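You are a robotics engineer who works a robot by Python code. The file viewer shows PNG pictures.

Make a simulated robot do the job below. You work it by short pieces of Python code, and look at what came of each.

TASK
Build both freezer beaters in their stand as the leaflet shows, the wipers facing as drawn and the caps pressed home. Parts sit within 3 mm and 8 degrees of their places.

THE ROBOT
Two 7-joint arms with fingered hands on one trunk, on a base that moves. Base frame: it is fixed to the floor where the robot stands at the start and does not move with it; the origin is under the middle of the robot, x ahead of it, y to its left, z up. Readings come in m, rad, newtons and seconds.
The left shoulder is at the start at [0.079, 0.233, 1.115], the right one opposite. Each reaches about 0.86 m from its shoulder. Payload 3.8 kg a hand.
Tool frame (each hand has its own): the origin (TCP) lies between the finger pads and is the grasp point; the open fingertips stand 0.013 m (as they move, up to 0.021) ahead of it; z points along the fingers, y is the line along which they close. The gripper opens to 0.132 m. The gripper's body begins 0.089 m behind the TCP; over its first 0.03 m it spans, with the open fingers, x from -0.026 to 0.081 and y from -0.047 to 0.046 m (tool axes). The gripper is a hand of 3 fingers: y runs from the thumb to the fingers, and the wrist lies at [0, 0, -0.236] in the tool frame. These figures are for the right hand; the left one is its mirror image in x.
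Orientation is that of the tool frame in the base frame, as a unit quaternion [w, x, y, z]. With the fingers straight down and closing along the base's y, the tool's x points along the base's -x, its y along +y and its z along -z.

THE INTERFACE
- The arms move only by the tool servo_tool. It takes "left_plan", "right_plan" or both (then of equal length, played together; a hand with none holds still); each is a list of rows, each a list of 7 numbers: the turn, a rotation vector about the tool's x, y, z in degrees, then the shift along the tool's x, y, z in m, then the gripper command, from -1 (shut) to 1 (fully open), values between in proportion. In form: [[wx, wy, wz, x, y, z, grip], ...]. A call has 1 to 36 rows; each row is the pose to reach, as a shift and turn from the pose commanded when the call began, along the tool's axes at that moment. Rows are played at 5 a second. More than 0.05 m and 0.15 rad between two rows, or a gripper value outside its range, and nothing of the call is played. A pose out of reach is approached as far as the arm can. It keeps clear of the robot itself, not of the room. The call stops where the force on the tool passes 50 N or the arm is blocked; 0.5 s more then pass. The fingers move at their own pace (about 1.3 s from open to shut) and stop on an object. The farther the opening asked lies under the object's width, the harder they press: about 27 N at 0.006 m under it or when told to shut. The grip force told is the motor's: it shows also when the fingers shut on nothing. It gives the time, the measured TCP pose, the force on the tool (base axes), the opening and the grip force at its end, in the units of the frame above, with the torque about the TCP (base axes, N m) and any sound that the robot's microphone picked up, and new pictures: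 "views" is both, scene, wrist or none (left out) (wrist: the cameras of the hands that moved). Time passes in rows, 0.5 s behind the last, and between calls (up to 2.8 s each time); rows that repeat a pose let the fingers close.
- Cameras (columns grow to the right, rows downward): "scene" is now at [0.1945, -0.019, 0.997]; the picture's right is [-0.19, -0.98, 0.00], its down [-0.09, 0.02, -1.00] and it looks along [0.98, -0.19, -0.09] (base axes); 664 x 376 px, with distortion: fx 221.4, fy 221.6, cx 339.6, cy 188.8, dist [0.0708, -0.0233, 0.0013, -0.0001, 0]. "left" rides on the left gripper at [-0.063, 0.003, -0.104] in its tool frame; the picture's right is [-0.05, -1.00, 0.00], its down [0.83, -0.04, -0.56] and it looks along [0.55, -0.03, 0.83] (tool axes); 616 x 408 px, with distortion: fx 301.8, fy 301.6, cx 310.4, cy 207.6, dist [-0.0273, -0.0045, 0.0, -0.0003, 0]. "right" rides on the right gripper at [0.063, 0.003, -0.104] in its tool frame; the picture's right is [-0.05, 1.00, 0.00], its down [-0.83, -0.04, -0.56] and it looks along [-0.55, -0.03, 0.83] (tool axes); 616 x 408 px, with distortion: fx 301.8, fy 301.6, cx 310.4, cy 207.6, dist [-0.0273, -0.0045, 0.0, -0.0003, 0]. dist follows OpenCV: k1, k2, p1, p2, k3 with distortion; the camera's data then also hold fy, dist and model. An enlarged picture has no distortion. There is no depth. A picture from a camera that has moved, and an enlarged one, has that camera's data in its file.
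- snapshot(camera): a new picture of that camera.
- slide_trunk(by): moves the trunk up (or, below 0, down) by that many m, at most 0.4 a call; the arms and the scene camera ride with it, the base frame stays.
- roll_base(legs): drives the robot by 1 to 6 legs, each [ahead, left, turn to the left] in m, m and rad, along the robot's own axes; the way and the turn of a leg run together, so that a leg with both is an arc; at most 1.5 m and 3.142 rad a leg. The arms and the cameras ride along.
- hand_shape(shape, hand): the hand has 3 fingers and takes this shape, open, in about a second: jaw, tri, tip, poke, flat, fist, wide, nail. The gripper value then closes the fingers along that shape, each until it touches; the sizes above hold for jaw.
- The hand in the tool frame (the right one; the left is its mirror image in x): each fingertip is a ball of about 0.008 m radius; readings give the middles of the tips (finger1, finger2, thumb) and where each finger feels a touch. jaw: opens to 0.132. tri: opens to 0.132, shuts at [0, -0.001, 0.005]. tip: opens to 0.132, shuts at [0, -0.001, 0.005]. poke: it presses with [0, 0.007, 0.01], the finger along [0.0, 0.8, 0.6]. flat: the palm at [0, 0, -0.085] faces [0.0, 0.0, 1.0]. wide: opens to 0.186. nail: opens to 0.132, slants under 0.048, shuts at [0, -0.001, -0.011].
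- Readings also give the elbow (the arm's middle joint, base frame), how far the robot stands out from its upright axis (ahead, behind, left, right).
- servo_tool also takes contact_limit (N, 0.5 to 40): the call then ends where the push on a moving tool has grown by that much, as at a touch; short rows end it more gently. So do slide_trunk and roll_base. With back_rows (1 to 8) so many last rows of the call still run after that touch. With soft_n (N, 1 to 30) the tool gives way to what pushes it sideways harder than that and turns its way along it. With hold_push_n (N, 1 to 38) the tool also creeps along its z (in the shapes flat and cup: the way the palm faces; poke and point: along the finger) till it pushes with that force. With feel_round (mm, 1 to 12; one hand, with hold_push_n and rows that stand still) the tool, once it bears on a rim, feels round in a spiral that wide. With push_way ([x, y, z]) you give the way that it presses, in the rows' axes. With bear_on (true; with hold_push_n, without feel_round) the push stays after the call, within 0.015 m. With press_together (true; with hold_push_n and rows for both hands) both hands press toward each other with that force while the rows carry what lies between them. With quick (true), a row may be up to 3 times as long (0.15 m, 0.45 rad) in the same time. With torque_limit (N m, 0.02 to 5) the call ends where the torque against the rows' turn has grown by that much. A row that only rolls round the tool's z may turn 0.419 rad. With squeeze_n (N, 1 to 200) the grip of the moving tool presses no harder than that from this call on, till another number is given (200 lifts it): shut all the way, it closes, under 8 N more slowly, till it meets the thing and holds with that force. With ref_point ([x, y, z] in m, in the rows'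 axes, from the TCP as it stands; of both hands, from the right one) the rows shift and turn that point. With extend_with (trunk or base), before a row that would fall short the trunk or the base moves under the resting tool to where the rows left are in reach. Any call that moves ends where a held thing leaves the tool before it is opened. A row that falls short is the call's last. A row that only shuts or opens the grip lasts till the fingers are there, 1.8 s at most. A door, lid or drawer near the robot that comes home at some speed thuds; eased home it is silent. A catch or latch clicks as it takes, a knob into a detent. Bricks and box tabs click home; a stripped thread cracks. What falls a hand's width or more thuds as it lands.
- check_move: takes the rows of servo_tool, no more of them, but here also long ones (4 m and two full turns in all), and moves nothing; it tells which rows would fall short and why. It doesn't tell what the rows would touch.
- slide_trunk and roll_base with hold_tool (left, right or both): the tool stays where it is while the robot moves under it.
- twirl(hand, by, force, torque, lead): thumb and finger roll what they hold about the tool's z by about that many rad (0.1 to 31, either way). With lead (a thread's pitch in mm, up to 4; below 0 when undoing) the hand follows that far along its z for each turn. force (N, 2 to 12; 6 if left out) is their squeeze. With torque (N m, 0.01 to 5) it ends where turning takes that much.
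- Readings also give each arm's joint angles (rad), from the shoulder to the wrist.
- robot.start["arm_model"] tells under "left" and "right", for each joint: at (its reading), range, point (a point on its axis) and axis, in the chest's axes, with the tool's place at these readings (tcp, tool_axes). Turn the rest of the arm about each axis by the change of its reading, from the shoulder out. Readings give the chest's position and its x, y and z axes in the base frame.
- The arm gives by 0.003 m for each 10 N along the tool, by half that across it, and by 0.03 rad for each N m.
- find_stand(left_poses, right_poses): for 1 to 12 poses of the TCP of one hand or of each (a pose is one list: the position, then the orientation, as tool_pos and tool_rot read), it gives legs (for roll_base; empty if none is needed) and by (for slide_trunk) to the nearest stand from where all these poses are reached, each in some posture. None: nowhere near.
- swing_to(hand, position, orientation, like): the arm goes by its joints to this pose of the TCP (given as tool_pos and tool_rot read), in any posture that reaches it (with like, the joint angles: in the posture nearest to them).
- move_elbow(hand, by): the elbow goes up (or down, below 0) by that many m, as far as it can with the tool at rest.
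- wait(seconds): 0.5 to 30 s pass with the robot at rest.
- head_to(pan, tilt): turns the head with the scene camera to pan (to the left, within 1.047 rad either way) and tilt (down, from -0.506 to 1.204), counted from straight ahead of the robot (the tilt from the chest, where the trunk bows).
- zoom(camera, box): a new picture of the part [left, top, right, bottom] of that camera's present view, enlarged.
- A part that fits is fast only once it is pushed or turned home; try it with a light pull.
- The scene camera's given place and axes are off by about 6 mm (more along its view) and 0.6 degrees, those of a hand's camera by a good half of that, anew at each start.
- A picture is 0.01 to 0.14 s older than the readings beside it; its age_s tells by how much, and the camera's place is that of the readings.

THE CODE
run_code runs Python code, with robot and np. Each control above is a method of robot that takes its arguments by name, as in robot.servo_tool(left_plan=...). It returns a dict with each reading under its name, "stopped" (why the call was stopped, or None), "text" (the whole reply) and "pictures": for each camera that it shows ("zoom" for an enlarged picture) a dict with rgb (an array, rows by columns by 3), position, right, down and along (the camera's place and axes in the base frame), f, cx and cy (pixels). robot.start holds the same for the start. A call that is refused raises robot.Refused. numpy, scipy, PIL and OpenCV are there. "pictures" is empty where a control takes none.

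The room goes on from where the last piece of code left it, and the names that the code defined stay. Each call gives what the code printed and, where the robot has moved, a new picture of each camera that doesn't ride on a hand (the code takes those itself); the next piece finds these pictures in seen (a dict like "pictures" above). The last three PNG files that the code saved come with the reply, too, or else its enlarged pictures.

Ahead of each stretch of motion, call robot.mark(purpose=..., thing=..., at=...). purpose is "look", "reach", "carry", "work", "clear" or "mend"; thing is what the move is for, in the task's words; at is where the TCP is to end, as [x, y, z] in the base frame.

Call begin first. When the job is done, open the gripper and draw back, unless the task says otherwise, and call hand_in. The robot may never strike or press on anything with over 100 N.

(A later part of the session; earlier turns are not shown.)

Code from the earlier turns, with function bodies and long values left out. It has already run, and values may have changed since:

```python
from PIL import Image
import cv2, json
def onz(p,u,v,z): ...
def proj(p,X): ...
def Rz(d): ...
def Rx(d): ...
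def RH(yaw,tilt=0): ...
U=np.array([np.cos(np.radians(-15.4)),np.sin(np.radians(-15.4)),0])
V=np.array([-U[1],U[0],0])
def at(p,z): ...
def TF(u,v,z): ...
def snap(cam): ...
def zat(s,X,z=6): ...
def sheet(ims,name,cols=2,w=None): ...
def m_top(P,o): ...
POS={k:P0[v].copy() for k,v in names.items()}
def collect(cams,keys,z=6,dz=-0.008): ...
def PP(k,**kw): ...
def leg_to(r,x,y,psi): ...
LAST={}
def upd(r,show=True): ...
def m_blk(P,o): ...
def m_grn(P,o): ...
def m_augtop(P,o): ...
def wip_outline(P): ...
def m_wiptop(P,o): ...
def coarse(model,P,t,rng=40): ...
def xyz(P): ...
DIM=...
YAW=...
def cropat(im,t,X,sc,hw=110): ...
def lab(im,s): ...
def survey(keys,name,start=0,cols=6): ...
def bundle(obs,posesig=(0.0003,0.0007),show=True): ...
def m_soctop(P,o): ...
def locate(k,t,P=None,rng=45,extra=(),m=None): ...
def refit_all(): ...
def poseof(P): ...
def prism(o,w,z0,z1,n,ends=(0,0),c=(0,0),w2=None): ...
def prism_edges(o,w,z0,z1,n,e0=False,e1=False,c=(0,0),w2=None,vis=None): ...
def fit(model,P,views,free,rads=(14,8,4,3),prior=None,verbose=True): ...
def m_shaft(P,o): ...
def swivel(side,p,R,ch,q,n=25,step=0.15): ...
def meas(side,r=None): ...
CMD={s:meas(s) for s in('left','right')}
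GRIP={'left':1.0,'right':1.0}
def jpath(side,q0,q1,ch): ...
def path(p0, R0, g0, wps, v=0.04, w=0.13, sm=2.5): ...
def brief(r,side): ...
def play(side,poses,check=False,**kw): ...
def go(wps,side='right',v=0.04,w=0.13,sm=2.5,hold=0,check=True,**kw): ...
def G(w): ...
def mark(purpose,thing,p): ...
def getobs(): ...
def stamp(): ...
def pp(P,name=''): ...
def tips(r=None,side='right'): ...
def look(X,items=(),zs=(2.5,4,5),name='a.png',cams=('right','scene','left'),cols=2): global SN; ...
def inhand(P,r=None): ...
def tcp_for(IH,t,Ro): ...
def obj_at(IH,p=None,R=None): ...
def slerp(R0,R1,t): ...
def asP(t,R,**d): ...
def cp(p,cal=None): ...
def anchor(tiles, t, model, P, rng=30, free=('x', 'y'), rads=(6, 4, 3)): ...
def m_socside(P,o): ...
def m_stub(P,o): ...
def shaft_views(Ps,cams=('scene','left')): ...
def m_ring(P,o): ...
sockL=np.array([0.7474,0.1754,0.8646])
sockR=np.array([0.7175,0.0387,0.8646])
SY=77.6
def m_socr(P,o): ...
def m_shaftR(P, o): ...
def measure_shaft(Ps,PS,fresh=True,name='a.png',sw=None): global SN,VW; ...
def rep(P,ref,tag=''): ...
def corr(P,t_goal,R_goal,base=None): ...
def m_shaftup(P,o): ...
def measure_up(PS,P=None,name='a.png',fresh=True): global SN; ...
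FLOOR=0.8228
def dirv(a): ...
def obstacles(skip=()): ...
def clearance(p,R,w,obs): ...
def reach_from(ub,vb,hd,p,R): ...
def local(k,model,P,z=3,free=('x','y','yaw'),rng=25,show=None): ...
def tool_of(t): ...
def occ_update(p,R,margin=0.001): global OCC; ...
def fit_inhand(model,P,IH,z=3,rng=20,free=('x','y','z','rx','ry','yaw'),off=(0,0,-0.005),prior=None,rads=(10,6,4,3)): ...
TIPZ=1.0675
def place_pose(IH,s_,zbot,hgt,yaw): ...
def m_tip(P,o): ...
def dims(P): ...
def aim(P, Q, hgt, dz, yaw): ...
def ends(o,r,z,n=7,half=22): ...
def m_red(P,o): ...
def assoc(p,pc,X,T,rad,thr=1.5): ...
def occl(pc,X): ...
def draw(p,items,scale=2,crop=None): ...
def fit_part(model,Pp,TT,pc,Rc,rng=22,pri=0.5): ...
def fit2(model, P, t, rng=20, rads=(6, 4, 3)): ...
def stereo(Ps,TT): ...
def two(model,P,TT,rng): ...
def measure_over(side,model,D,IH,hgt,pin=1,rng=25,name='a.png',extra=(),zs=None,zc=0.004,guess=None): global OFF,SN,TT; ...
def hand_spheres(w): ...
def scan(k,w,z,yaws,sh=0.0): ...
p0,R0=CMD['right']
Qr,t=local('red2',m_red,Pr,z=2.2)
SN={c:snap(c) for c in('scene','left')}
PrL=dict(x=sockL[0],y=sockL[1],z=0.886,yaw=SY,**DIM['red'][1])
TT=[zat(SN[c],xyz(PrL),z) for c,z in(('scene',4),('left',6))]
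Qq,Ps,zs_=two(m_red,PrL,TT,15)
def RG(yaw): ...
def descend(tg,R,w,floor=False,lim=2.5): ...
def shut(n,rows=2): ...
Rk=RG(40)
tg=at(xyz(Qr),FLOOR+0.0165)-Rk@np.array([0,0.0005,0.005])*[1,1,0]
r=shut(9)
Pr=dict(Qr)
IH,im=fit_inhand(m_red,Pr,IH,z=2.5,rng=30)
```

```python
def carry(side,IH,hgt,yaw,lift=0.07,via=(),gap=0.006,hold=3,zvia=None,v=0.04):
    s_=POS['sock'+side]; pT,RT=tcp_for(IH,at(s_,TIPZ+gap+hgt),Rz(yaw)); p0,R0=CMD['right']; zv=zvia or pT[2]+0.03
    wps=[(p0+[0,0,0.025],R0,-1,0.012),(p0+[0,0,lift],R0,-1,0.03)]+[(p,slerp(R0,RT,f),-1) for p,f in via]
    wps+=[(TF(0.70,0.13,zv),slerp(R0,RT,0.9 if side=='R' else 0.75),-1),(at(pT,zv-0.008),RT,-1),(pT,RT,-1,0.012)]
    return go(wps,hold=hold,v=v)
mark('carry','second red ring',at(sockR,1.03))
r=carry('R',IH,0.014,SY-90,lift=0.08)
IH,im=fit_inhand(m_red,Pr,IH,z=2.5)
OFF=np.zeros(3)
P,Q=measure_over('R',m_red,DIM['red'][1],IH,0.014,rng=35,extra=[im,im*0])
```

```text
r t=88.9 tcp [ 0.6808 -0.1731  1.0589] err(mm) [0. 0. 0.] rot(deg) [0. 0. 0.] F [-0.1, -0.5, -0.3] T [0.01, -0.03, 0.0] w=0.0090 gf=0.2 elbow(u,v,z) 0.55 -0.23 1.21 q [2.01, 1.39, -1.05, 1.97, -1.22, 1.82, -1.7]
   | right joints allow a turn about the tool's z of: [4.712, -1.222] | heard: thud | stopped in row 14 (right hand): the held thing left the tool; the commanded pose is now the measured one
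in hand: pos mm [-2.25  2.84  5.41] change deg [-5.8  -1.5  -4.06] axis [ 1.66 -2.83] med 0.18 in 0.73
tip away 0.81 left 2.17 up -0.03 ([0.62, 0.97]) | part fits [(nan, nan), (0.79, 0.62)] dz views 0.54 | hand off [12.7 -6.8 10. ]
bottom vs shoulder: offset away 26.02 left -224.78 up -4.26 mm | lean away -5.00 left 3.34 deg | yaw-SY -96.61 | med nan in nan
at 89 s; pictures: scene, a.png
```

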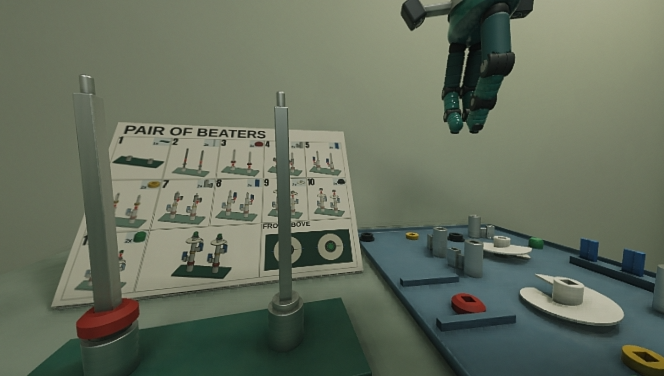

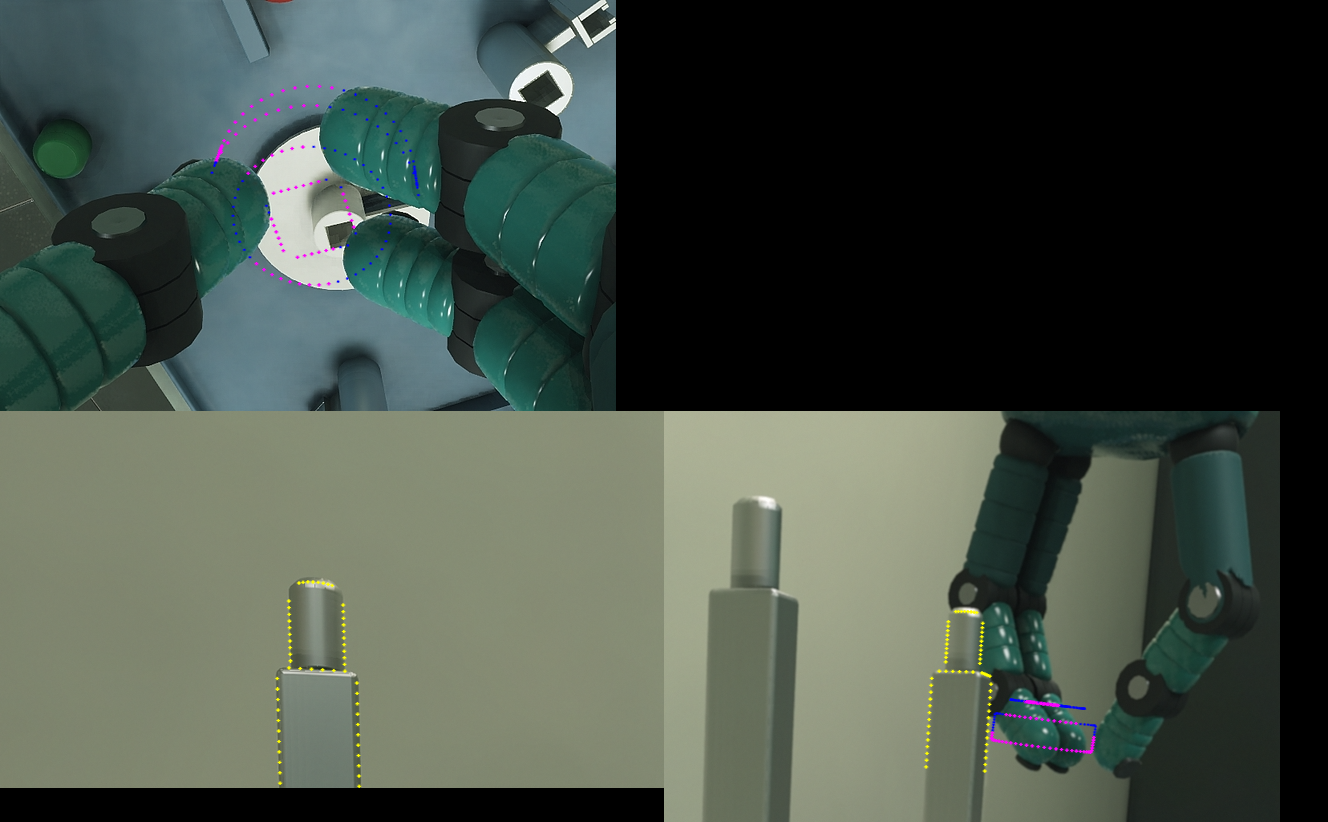

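```python
OCC=[]; OFF=np.zeros(3)
SN={c:snap(c) for c in('right','scene','left')}
X=onz(cp(SN['scene']),468,299,0.836); print(X,X@U,X@V)
T=[zat(SN['right'],X,4),zat(SN['scene'],X,6),zat(SN['left'],X,6)]
sheet([SN['right']['rgb']]+[t['rgb'] for t in T],'a.png')
```

```text
[ 0.6786 -0.177   0.836 ] 0.7012471813360345 0.009571776122501416
at 89 s; pictures: a.png
```

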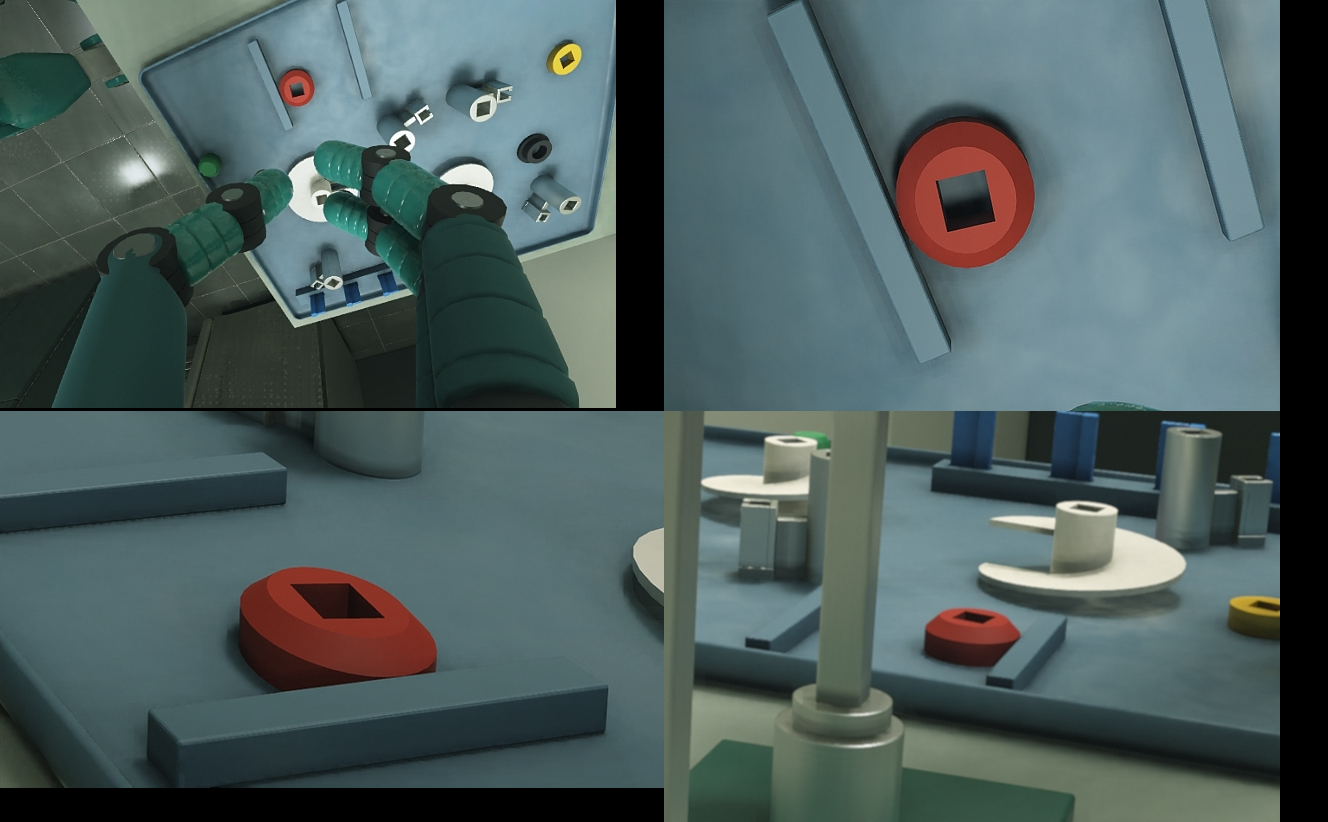

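```python
Pr=dict(x=X[0],y=X[1],z=0.8367,yaw=-25.,**DIM['red'][1]); best_=None
for y0 in(-55,-40,-25,-10,5,20):
    q=coarse(m_red,dict(Pr,yaw=y0),T[0],40); c=onz(cp(T[0]),*proj(cp(T[0]),xyz(q))[0],0.8367); q.update(x=c[0],y=c[1],z=c[2]); q=fit(m_red,q,[T[0]],['x','y','yaw'],rads=(8,5,3),verbose=False)
    if best_ is None or q['_in']*q['_n']>best_['_in']*best_['_n']: best_=q
pp(best_); Qs=fit2(m_red,best_,T[1]); Ql=fit2(m_red,best_,T[2]); Qq,_=stereo([Qs,Ql],T[1:]); pp(Qq)
POS['red2']=xyz(best_); YAW['red2']=best_['yaw']; Pr=best_
Rk=RH(-15.4); tg=at(POS['red2'],FLOOR+0.004)
mark('mend','second red ring',tg)
r=upd(robot.hand_shape(shape='nail',hand='right'),False); GRIP['right']=1.0; brief(r,'right'); print(r['right_fingertips'])
r=go([(tg+[0,0,0.10],Rk,G(0.047)),(tg+[0,0,0.04],Rk,G(0.047),0.02)],hold=1,squeeze_n=9); print(r['right_fingertips'])
T=look(POS['red2']+[0,0,0.035],[(None,tips()),(m_red,Pr)],zs=(1.5,3,4),name='a.png')
```

```text
x=0.6782 y=-0.1745 z=0.8367 yaw=-25.24 r=0.0179 rt=0.0130 h=0.0140 hc=0.0050 s=0.0127 _med=0.20 _n=146.00 _in=0.96
 x=0.6778 y=-0.1760 z=0.8367 yaw=-25.24 r=0.0179 rt=0.0130 h=0.0140 hc=0.0050 s=0.0127 _med=0.20 _n=133.00 _in=0.92
r t=89.9 tcp [ 0.6819 -0.172   1.0576] err(mm) [ 1.1  1.1 -1.3] rot(deg) [-0.05  0.1  -0.06] F [-0.6, 0.3, 0.7] T [0.0, -0.05, 0.02] w=0.1319 gf=0.0 elbow(u,v,z) 0.55 -0.23 1.21 q [2.01, 1.39, -1.05, 1.97, -1.22, 1.82, -1.7]
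[[0.0117, 0.0699, 0.0077], [-0.0122, 0.0708, 0.0076], [0.0, -0.0705, 0.0061]]
r t=93.7 tcp [ 0.6786 -0.1756  0.8642] err(mm) [ 0.4 -1.1 -2.6] rot(deg) [-0.24 -0.08 -0.34] F [0.5, 0.3, -0.7] T [0.0, 0.01, -0.01] w=0.0485 gf=0.0 elbow(u,v,z) 0.55 -0.24 1.14 q [1.74, 1.38, -1.32, 2.11, -1.52, 1.42, -0.42]
   | right joints allow a turn about the tool's z of: [3.316, -2.443]
[[0.0127, 0.0313, -0.011], [-0.0118, 0.0328, -0.0113], [-0.0001, -0.0326, -0.0107]]
at 94 s; pictures: scene, a.png
```

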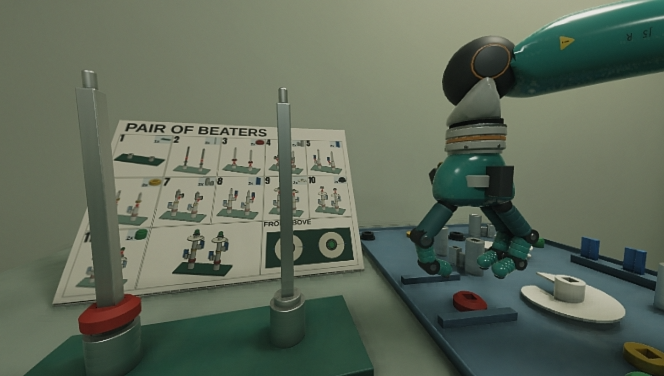

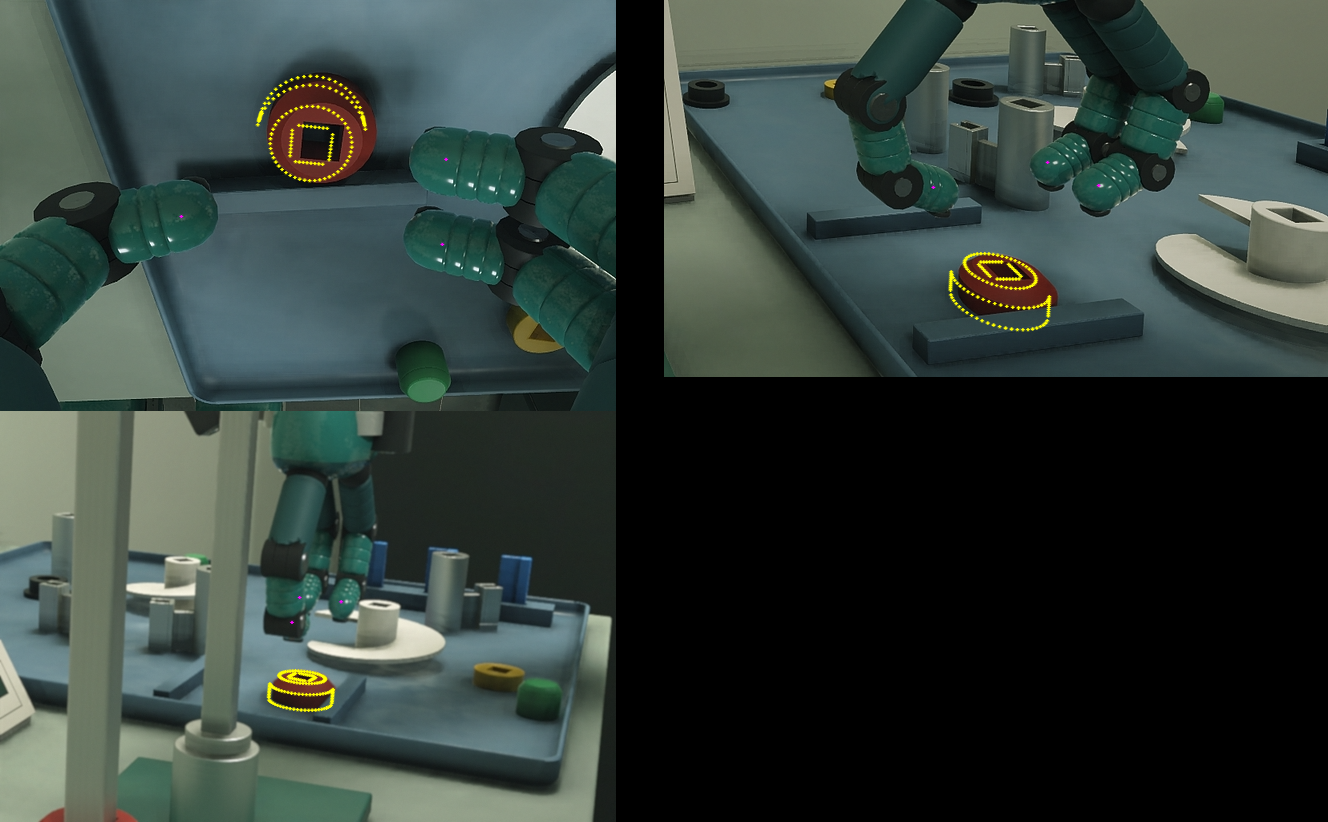

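```python
Qr,t=local('red2',m_red,Pr,z=2.5,rng=35)
tS=zat(SN['scene'],POS['red2'],6); tL=zat(SN['left'],POS['red2'],6)
Qq,Ps,_=two(m_red,Qr,[tS,tL],25); pp(Qq)
tp=tips(); t1=zat(SN['scene'],tp[2],6); t2=zat(SN['scene'],tp[1],6); t3=zat(SN['right'],xyz(Qr)-0.015*U,1.6)
rail=np.array([TF(u,v,0.832) for u in(xyz(Qr)@U-0.019,) for v in np.arange(-0.04,0.08,0.01)])
sheet([draw(t1,[(None,tp)],1),draw(t2,[(None,tp)],1),draw(t3,[(m_red,Qr),(None,rail)],1),draw(tS,[(m_red,Qq),(None,rail)],1)],'a.png')
```

```text
red2 shift mm [-0.1 -3.6  0. ]  x=0.6781 y=-0.1781 z=0.8367 yaw=-24.68 r=0.0179 rt=0.0130 h=0.0140 hc=0.0050 s=0.0127 _med=0.25 _n=148.00 _in=0.96
 x=0.6766 y=-0.1773 z=0.8366 yaw=-24.68 r=0.0179 rt=0.0130 h=0.0140 hc=0.0050 s=0.0127 _med=0.18 _n=126.00 _in=0.93
at 94 s; pictures: a.png
```

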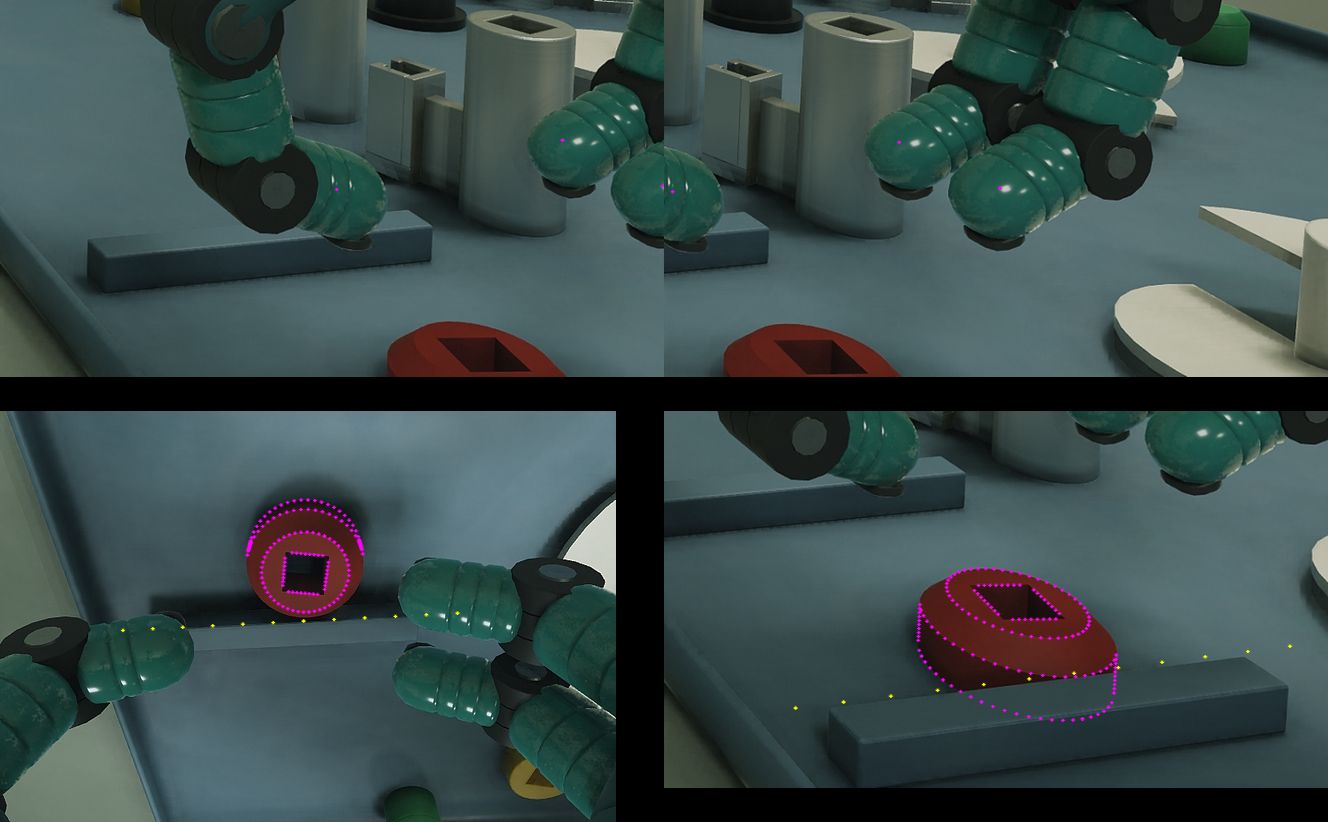

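```python
Rk=RH(-8.4); c=(xyz(Qr)*0.6+xyz(Qq)*0.4)+0.0013*U; tg=at(c,FLOOR+0.0005)
r=descend(tg,Rk,0.045,floor=True,lim=3); print(r['right_fingertips'])
CMD['right']=(at(tg,CMD['right'][0][2]),Rk); p0,R0=CMD['right']
r=play('right',[(p0,R0,G(0.045))]*2+[(p0,R0,-1.0)]*6,squeeze_n=8,hold_push_n=3.5); print(r['right_fingertips'])
Pr=dict(Qr); IH=inhand(Pr)
def occ_update(p,R,margin=0.001):
    global OCC
    S=[]; nail=LAST['right_shape']=='nail'
    for tp in LAST['right_fingertips']:
        x,y,z=tp; s=np.sign(y) if abs(y)>0.002 else 1
        J=np.array([[x,y,z,0.0082],[x*1.1,y+s*0.019,z-0.003,0.0105],[x*1.25,y+s*0.03,z-0.03,0.012],[x*1.4,s*0.03,-0.085,0.011]]) if nail else np.array([[x,y,z,0.0082],[x*1.1,y+s*0.014,z-0.014,0.0105],[x*1.25,y+s*0.024,z-0.042,0.012],[x*1.4,s*0.03,-0.085,0.011]])
        for a,b in zip(J[:-1],J[1:]): S+=[a+(b-a)*t for t in(0,0.2,0.4,0.6,0.8)]
        S.append([x,y+s*(0 if nail else 0.003),z+0.007,0.005])
    S=np.array(S); OCC=np.c_[S[:,:3]@R.T+p,S[:,3]+margin]
IH,im=fit_inhand(m_red,Pr,IH,z=2.2,rng=35)
T=look(c,[],zs=(6,6),cams=('scene','left'),name=None); sheet([im]+[t['rgb'] for t in T],'a.png')
```

```text
r t=96.7 tcp [ 0.6788 -0.1768  0.8222] err(mm) [0. 0. 0.] rot(deg) [0. 0. 0.] F [-0.7, 0.4, 0.6] T [-0.04, 0.01, 0.03] w=0.0443 gf=0.2 elbow(u,v,z) 0.56 -0.24 1.12 q [1.66, 1.35, -1.35, 2.09, -1.61, 1.36, -0.54]
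   | right_touch: [-, [-0.0114, 0.0266, -0.0026], -] | right joints allow a turn about the tool's z of: [3.491, -2.443] | stopped in row 12 (right hand): the force on the tool changed by as much as was asked; the commanded pose now lies on the row's line, as far along as the tool got
[[0.0122, 0.0311, -0.0112], [-0.0121, 0.031, -0.0109], [0.0002, -0.0315, -0.0124]]
r t=98.9 tcp [ 0.6794 -0.1773  0.8219] err(mm) [0. 0. 0.] rot(deg) [0. 0. 0.] F [0.7, -0.3, 2.5] T [0.02, -0.01, 0.0] w=0.0293 gf=8.1 elbow(u,v,z) 0.56 -0.24 1.12 q [1.66, 1.35, -1.35, 2.09, -1.61, 1.36, -0.54]
   | left_mean force: [-0.04, -0.02, -0.08] | right_mean force: [-0.25, -0.42, 2.72] | right_touch: [[0.008, 0.0161, -0.006], [-0.0084, 0.0167, -0.0091], [0.0001, -0.0175, -0.0119]] | right joints allow a turn about the tool's z of: [3.491, -2.443]
[[0.0122, 0.0211, -0.0108], [-0.0124, 0.0219, -0.0107], [-0.0004, -0.0243, -0.0132]]
in hand: pos mm [ -1.7    1.13 -16.33] change deg [ 0.2  -0.01 -0.16] axis [-0.08  0.55] med 0.25 in 0.94
at 99 s; pictures: scene, a.png
```

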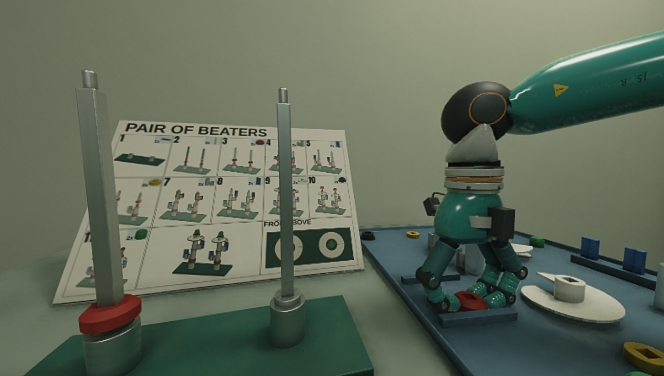

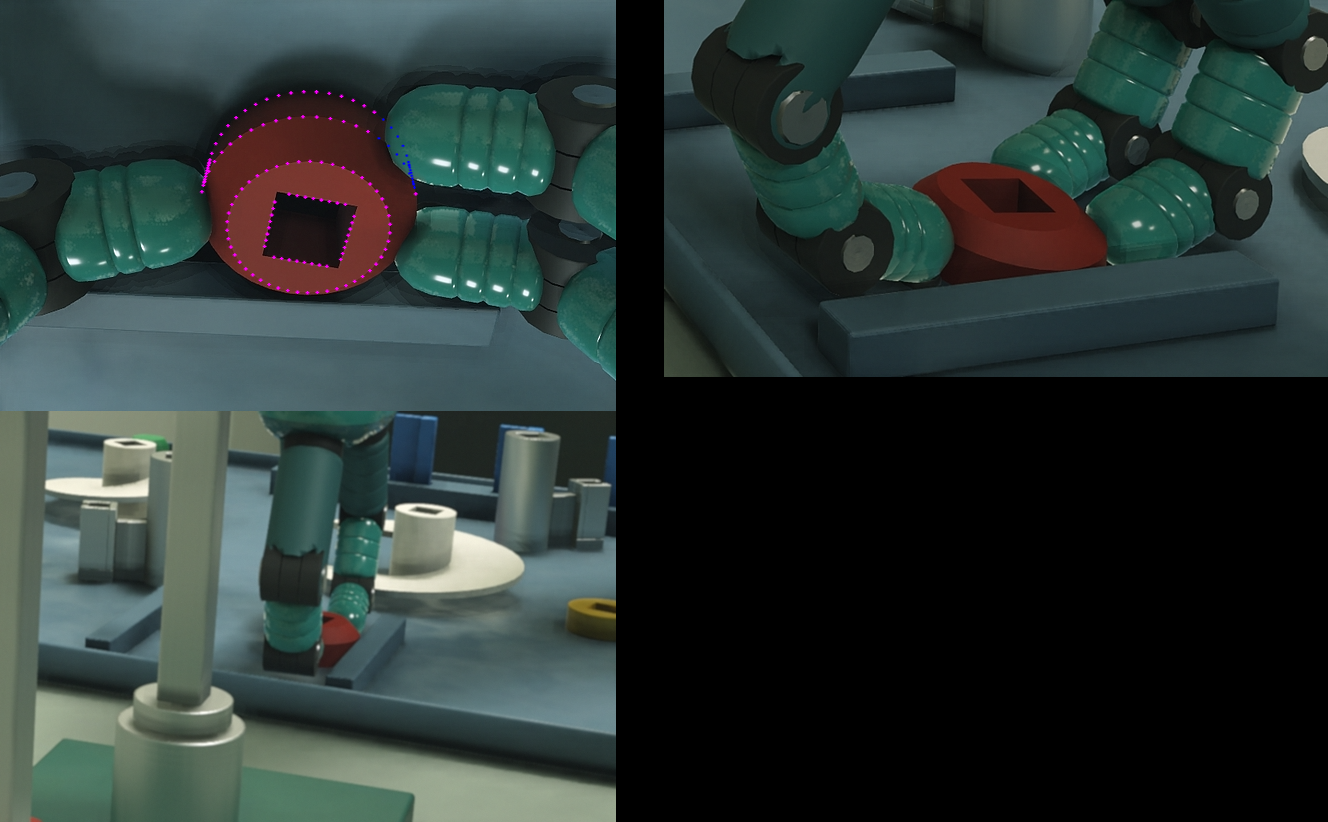

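```python
CMD['right']=(at(tg,CMD['right'][0][2]),Rk); p0,R0=CMD['right']
mark('carry','second red ring',at(sockR,1.03))
r=go([(p0+[0,0,0.04],R0,-1,0.008)],sm=1)
IH,im=fit_inhand(m_red,Pr,IH,z=2.2,rng=15); print(r['right_fingertips']); sheet([im],'a.png',1)
```

```text
r t=100.6 tcp [ 0.6789 -0.1769  0.8598] err(mm) [ 0.1  1.2 -2.1] rot(deg) [-0.33  0.14 -0.32] F [-0.1, 0.6, 0.3] T [0.0, 0.0, -0.03] w=0.0286 gf=7.8 elbow(u,v,z) 0.55 -0.24 1.14 q [1.72, 1.38, -1.3, 2.1, -1.53, 1.43, -0.55]
   | right_touch: [[0.0067, 0.0157, -0.0081], [-0.0075, 0.0173, -0.0093], [-0.0008, -0.0165, -0.0122]] | right joints allow a turn about the tool's z of: [3.491, -2.443]
in hand: pos mm [ -1.63   1.37 -16.01] change deg [0.42 0.05 0.11] axis [-0.13  0.96] med 0.24 in 0.92
[[0.0122, 0.0211, -0.0108], [-0.0114, 0.0238, -0.0104], [0.0004, -0.0229, -0.012]]
at 101 s; pictures: scene, a.png
```

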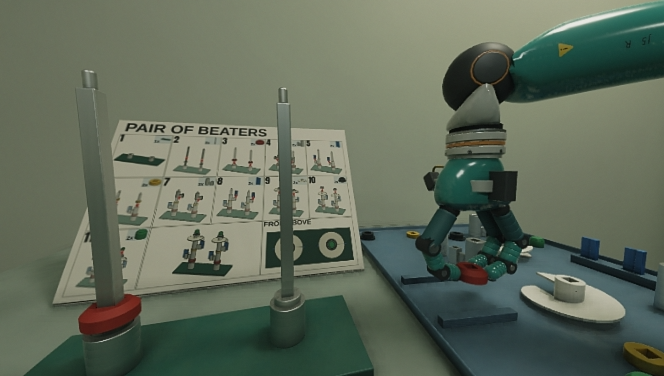

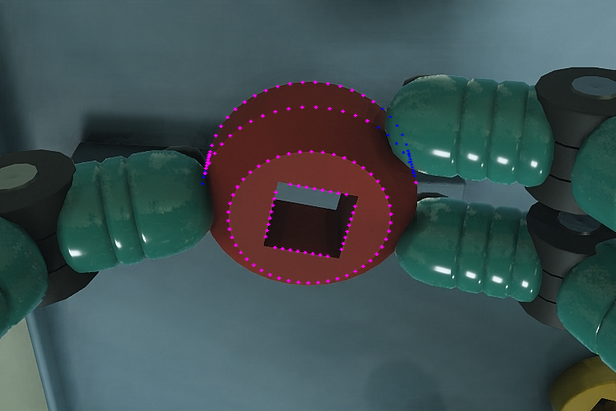

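```python
def carry(side,IH,hgt,yaw,lift=0.07,via=(),gap=0.006,hold=3,v=0.04,vv=0.11):
    s_=POS['sock'+side]; pT,RT=tcp_for(IH,at(s_,TIPZ+gap+hgt),Rz(yaw)); p0,R0=CMD['right']; zv=pT[2]+0.028
    wps=([(p0+[0,0,0.025],R0,-1,0.01),(p0+[0,0,lift],R0,-1,0.03)] if lift else [])+[(p,slerp(R0,RT,f),-1) for p,f in via]
    wps+=[(TF(0.70,vv,zv),slerp(R0,RT,0.9 if side=='R' else 0.75),-1),(at(pT,zv-0.008),RT,-1),(pT,RT,-1,0.012)]
    return go(wps,hold=hold,v=v)
r=carry('R',IH,0.014,SY-90,lift=0,v=0.03)
assert not r['stopped']
IH,im=fit_inhand(m_red,Pr,IH,z=2.2,rng=10)
OFF=np.zeros(3)
P,Q=measure_over('R',m_red,DIM['red'][1],IH,0.014,rng=35,extra=[im,im*0])
```

```text
r t=104.7 tcp [0.7194 0.0412 1.07  ] err(mm) [ 0.4  1.3 -1.5] rot(deg) [-0.07  0.35 -0.53] F [-0.3, -1.0, 0.1] T [0.03, -0.03, 0.01] w=0.0285 gf=8.1 elbow(u,v,z) 0.63 -0.05 1.25 q [2.32, 0.8, -1.24, 1.7, -1.14, 1.75, -0.4]
   | left_mean force: [0.51, -0.26, 0.05] | right_mean force: [0.09, -0.24, 0.15] | right_touch: [[0.0075, 0.0164, -0.0066], [-0.0085, 0.0165, -0.0084], [-0.0015, -0.0173, -0.0127]] | right joints allow a turn about the tool's z of: [3.84, -2.618]
in hand: pos mm [ -1.57   1.04 -15.78] change deg [-0.43  0.16  0.06] axis [-0.29  0.53] med 0.25 in 0.92
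tip away -0.13 left -0.04 up 0.06 ([0.71, 0.93]) | part fits [(0.48, 0.78), (0.49, 0.83)] dz views 0.60 | hand off [ 0.3  3.2 -2.8]
bottom vs shoulder: offset away -0.20 left 3.52 up 16.37 mm | lean away -0.27 left 0.37 deg | yaw-SY -90.06 | med 0.48 in 0.78
at 105 s; pictures: scene, a.png
```

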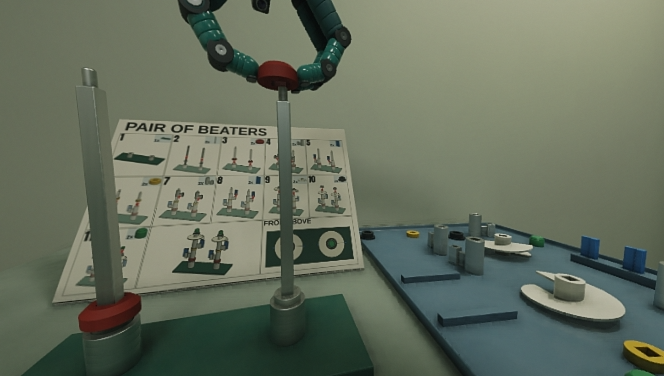

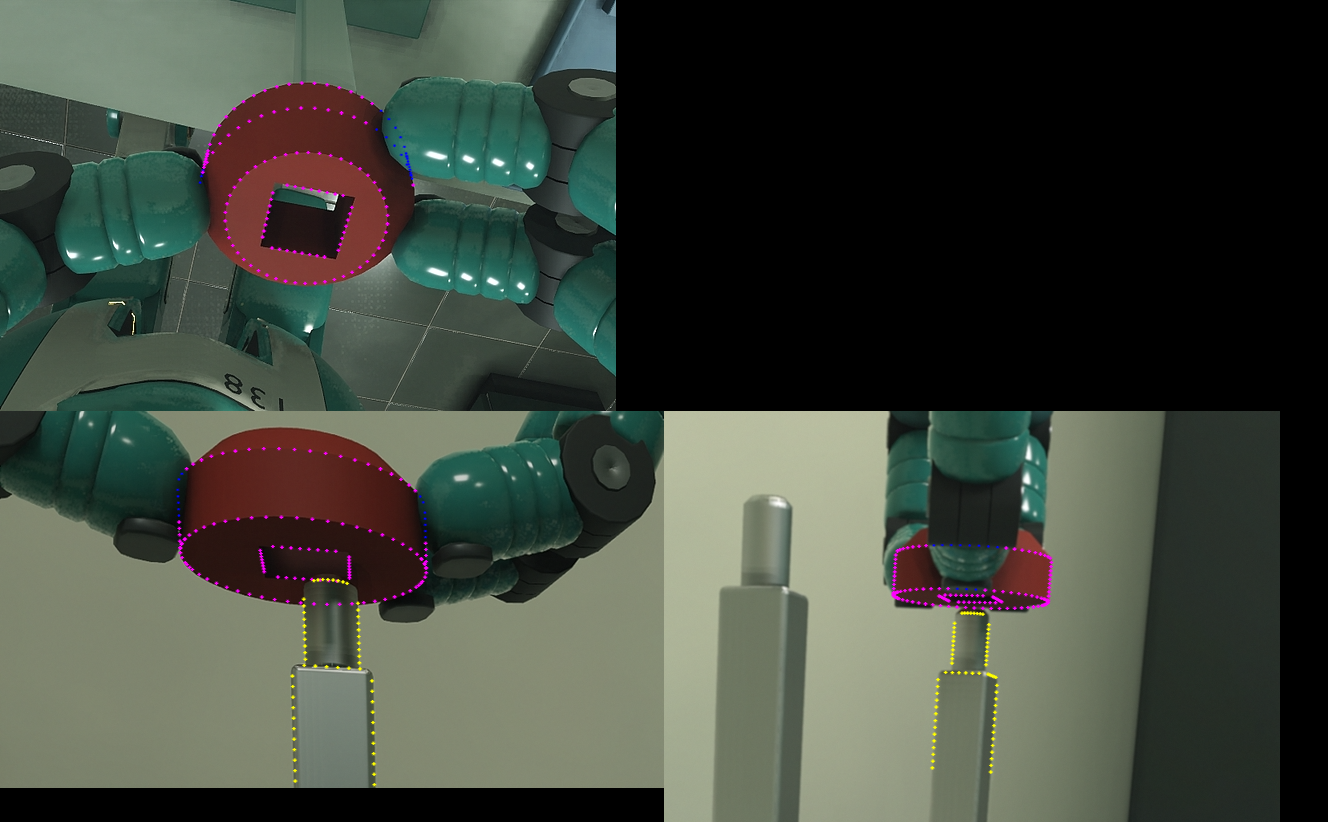

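```python
def step1(P,Q,hgt,yaw,gain=0.8,dz=0.0035):
    t,R=poseof(P); b=t-R[:,2]*hgt; e=b-xyz(Q); e[2]=0
    p1,R1=aim(P,Q,hgt,max(0.0150,min(b[2]-Q['z'],0.017)),yaw); p1=p1+(1-gain)*e; p2=at(p1,aim(P,Q,hgt,dz,yaw)[0][2])
    return go([(p1,R1,-1,0.002),(p2,R1,-1,0.004)],w=0.025,sm=0.5,hold=3,contact_limit=4)
r=step1(P,Q,0.014,SY-90)
P,Q=measure_over('R',m_red,DIM['red'][1],IH,0.014,pin=0,rng=25)
```

```text
r t=106.7 tcp [0.7192 0.0376 1.0568] err(mm) [ 0.6  0.5 -1.8] rot(deg) [ 0.09 -0.16 -0.36] F [-0.5, 0.0, 0.3] T [0.03, -0.03, 0.01] w=0.0283 gf=8.2 elbow(u,v,z) 0.64 -0.06 1.24 q [2.29, 0.81, -1.24, 1.74, -1.16, 1.72, -0.4]
   | left_mean force: [0.11, 0.31, 0.08] | right_mean force: [0.08, -0.04, 0.04] | right_touch: [[0.0071, 0.0158, -0.0068], [-0.0083, 0.0171, -0.0086], [-0.0009, -0.0171, -0.0119]] | right joints allow a turn about the tool's z of: [3.84, -2.618]
tip away -0.20 left 0.12 up -0.47 ([0.62, 0.88]) | part fits [(0.33, 0.88), (0.45, 0.9)] dz views 0.47 | hand off [ 0.1  1.8 -2.9]
bottom vs shoulder: offset away 0.12 left -0.91 up 3.90 mm | lean away 0.00 left 0.00 deg | yaw-SY -90.00 | med 0.33 in 0.88
at 107 s; pictures: scene, a.png
```

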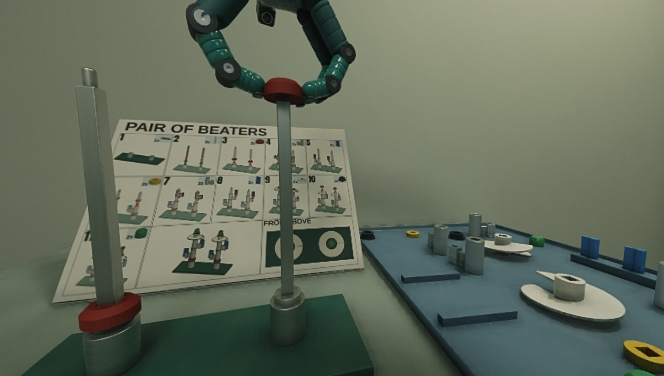

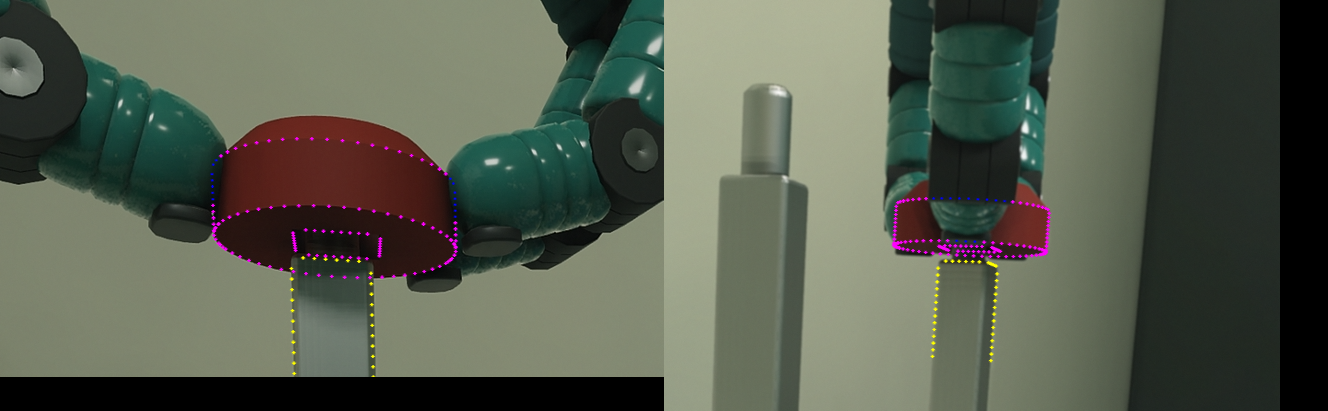

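```python
def step2(P,Q,hgt,dz=0.002,gain=0.95):
    t,R=poseof(P); b=t-R[:,2]*hgt; e=xyz(Q)-b; ez=e[2]+dz; e[2]=0; p0,R0=CMD['right']
    fr=[0.45,0.75,0.92,1,1] if np.linalg.norm(e)>0.0008 else [0.55,0.85,1,1]
    return play('right',[(p0+f*(gain*e+[0,0,ez]),R0,-1) for f in fr])
r=step2(P,Q,0.014)
P,Q=measure_over('R',m_red,DIM['red'][1],IH,0.014,pin=0,rng=12)
```

```text
r t=107.8 tcp [0.7199 0.0397 1.0558] err(mm) [ 1.2  1.7 -0.9] rot(deg) [ 0.08 -0.04 -0.36] F [0.0, 0.3, -0.4] T [-0.03, -0.01, -0.02] w=0.0283 gf=8.6 elbow(u,v,z) 0.63 -0.06 1.24 q [2.29, 0.81, -1.24, 1.74, -1.16, 1.72, -0.4]
   | right_touch: [[0.0073, 0.016, -0.0071], [-0.0089, 0.0172, -0.0088], [-0.001, -0.0168, -0.012]] | right joints allow a turn about the tool's z of: [3.84, -2.618]
tip away -0.29 left 0.14 up -0.46 ([0.63, 1.0]) | part fits [(0.39, 0.9), (0.43, 0.91)] dz views 0.57 | hand off [ 0.4  1.9 -3. ]
bottom vs shoulder: offset away 0.39 left 0.05 up 1.93 mm | lean away 0.00 left 0.00 deg | yaw-SY -90.00 | med 0.39 in 0.90
at 108 s; pictures: scene, a.png
```

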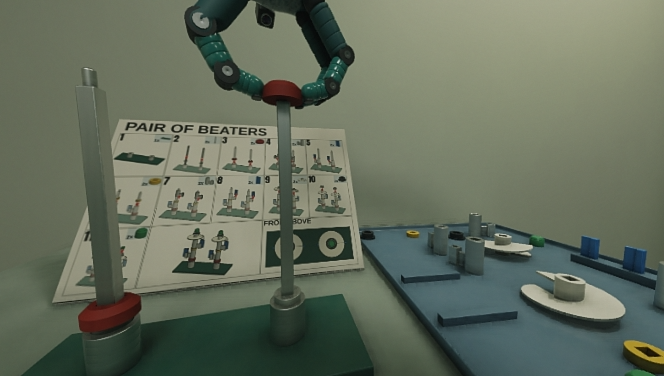

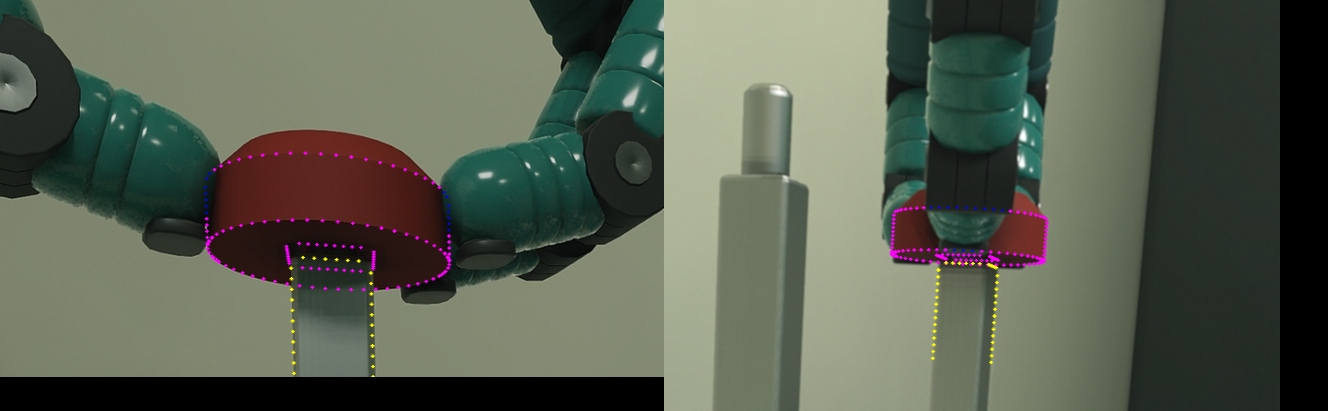

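```python
def thread(P,Q,hgt,zend,lim=4,gain=0.8):
    t,R=poseof(P); b=t-R[:,2]*hgt; e=xyz(Q)-b; gap=-e[2]; e[2]=0; p0,R0=CMD['right']; p1=p0+gain*e
    ps=[(p0+0.6*gain*e-[0,0,0.0003],R0,-1),(p1-[0,0,0.0008],R0,-1)]+path(p1-[0,0,0.0008],R0,-1,[(p1-[0,0,gap+0.004],R0,-1,0.0014),(at(p1,zend),R0,-1,0.005)],sm=0.5)
    r=play('right',ps,contact_limit=lim)
    if r['stopped']: CMD['right']=(at(p1,CMD['right'][0][2]),R0)
    print('went down %.1f of %.1f mm'%((p0[2]-CMD['right'][0][2])*1000,(p0[2]-zend)*1000)); return r
zend=TIPZ-0.085+0.003-OFF[2]
r=thread(P,Q,0.014,zend)
T=look(at(sockR,1.02),[],zs=(2,3),cams=('scene','left'))
```

```text
r t=112.1 tcp [0.7194 0.0394 0.9848] err(mm) [ 1.1  1.4 -3.7] rot(deg) [ 0.08 -0.04 -0.24] F [-0.1, -0.1, 0.3] T [-0.01, 0.0, 0.0] w=0.0283 gf=7.6 elbow(u,v,z) 0.64 -0.06 1.21 q [2.18, 0.81, -1.31, 1.84, -1.27, 1.6, -0.35]
   | right_touch: [[0.0079, 0.0159, -0.0071], [-0.0079, 0.0164, -0.0089], [-0.0016, -0.0177, -0.0119]] | right joints allow a turn about the tool's z of: [3.84, -2.618]
went down 68.2 of 68.2 mm
at 112 s; pictures: scene, a.png
```

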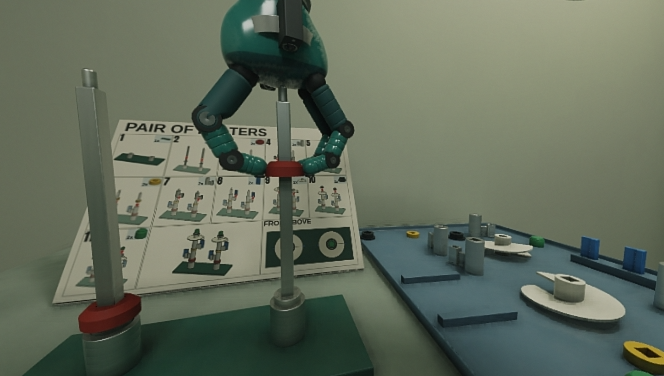

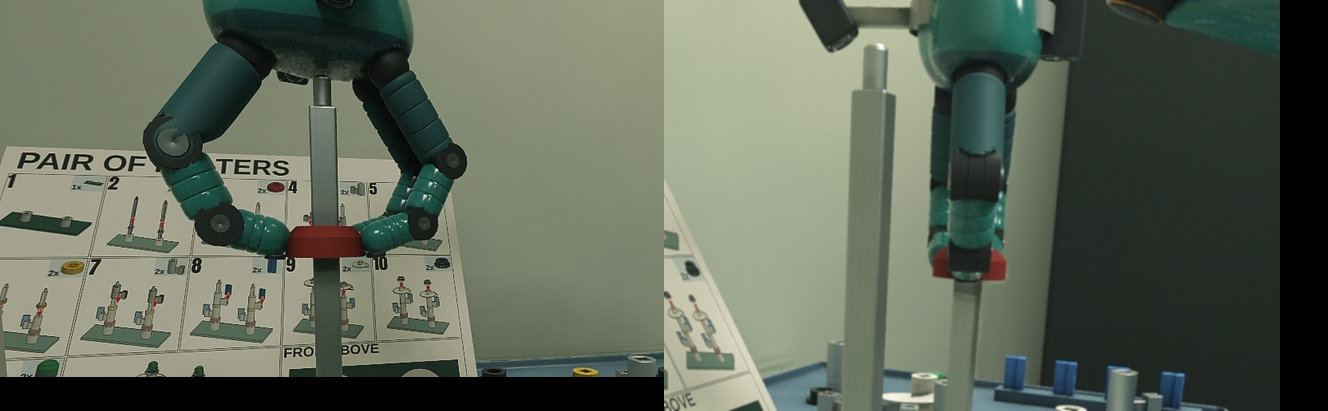

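```python
GONE={'red1','red2'}; OCC=[]
p0,R0=CMD['right']
mark('clear','second red ring',at(p0,1.10))
r=play('right',[(p0,R0,G(0.042))])
Rk=RH(-10)@Rx(-1.5); tg=at(POS['hub1'],POS['hub1'][2]-0.003)
r=go([(at(p0,1.105),R0,G(0.042),0.03),(TF(0.74,0.06,1.09),Rk,G(0.042)),(tg+[0,0,0.12],Rk,G(0.042))])
mark('reach','first wiper hub',tg)
r=upd(robot.hand_shape(shape='jaw',hand='right'),False); GRIP['right']=1.0
r=go([(tg+[0,0,0.07],Rk,G(0.036),0.012),(tg+[0,0,0.035],Rk,G(0.036),0.015)],hold=1)
def box_edges(o,c,wx,wy,z0,z1,n=10,e0=False,e1=True): return prism_edges(o,wx,z0,z1,n,e0=e0,e1=e1,c=c,w2=wy)
DIM['hub']=(m_top,dict(r=0.013,h=0.03,s=0.0127))
Ph=PP('hub1',yaw=YAW['hub1'],**DIM['hub'][1])
Qh,t=local('hub1',m_top,Ph,z=3)
SN={c:snap(c) for c in('right','scene','left')}
X=POS['hub1']+dirv(1.6)*0.02-[0,0,0.025]
T=[zat(SN['right'],X,2),zat(SN['scene'],X,6),zat(SN['left'],X,6)]
PrR=dict(x=sockR[0],y=sockR[1],z=0.886,yaw=SY,**DIM['red'][1]); TT=[zat(SN[c],xyz(PrR),z) for c,z in(('scene',5),('left',6))]
Qq,Ps,zs_=two(m_red,PrR,TT,15); rep(Qq,sockR,'red R')
sheet([draw(t,[(m_top,Qh)],1) for t in T]+[TT[0]['rgb']],'a.png')
Image.fromarray(cv2.resize(T[0]['rgb'],None,fx=2,fy=2,interpolation=cv2.INTER_CUBIC)).save('b.png')
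```

```text
r t=113.3 tcp [0.7196 0.0395 0.9851] err(mm) [ 1.3  1.5 -3.4] rot(deg) [ 0.09 -0.16 -0.36] F [-1.4, -0.8, -0.3] T [-0.02, 0.0, 0.04] w=0.0399 gf=0.0 elbow(u,v,z) 0.64 -0.06 1.21 q [2.18, 0.81, -1.31, 1.84, -1.27, 1.6, -0.35]
   | left_mean force: [-0.05, -0.1, 0.02] | right_mean force: [-0.1, -0.11, -0.14] | right joints allow a turn about the tool's z of: [3.84, -2.618]
r t=116.7 tcp [ 0.7337 -0.2713  0.9934] err(mm) [-0.5  1.3 -1.2] rot(deg) [ 0.14  0.2  -0.1 ] F [0.5, 0.4, 0.4] T [0.02, 0.0, -0.01] w=0.0398 gf=0.0 elbow(u,v,z) 0.54 -0.24 1.20 q [2.05, 1.44, -1.4, 1.69, -1.31, 1.66, -0.93]
   | right joints allow a turn about the tool's z of: [4.014, -2.094]
r t=120.0 tcp [ 0.7339 -0.2726  0.9086] err(mm) [-0.3 -0.  -1. ] rot(deg) [ 0.13  0.09 -0.1 ] F [-0.3, -0.2, -0.4] T [0.0, 0.01, 0.03] w=0.0385 gf=2.8 elbow(u,v,z) 0.54 -0.25 1.17 q [1.89, 1.42, -1.43, 1.75, -1.4, 1.48, -0.91]
   | right joints allow a turn about the tool's z of: [3.84, -2.094]
hub1 shift mm [-1.  -0.7  0. ]  x=0.7332 y=-0.2732 z=0.8776 yaw=-11.18 r=0.0130 h=0.0300 s=0.0127 _med=0.55 _n=88.00 _in=0.60
red R offset away 0.37 left 0.29 up 21.18 mm | lean away 0.00 left 0.00 deg | yaw-SY 0.00 | med 0.18 in 0.93
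at 120 s; pictures: scene, a.png, b.png
```

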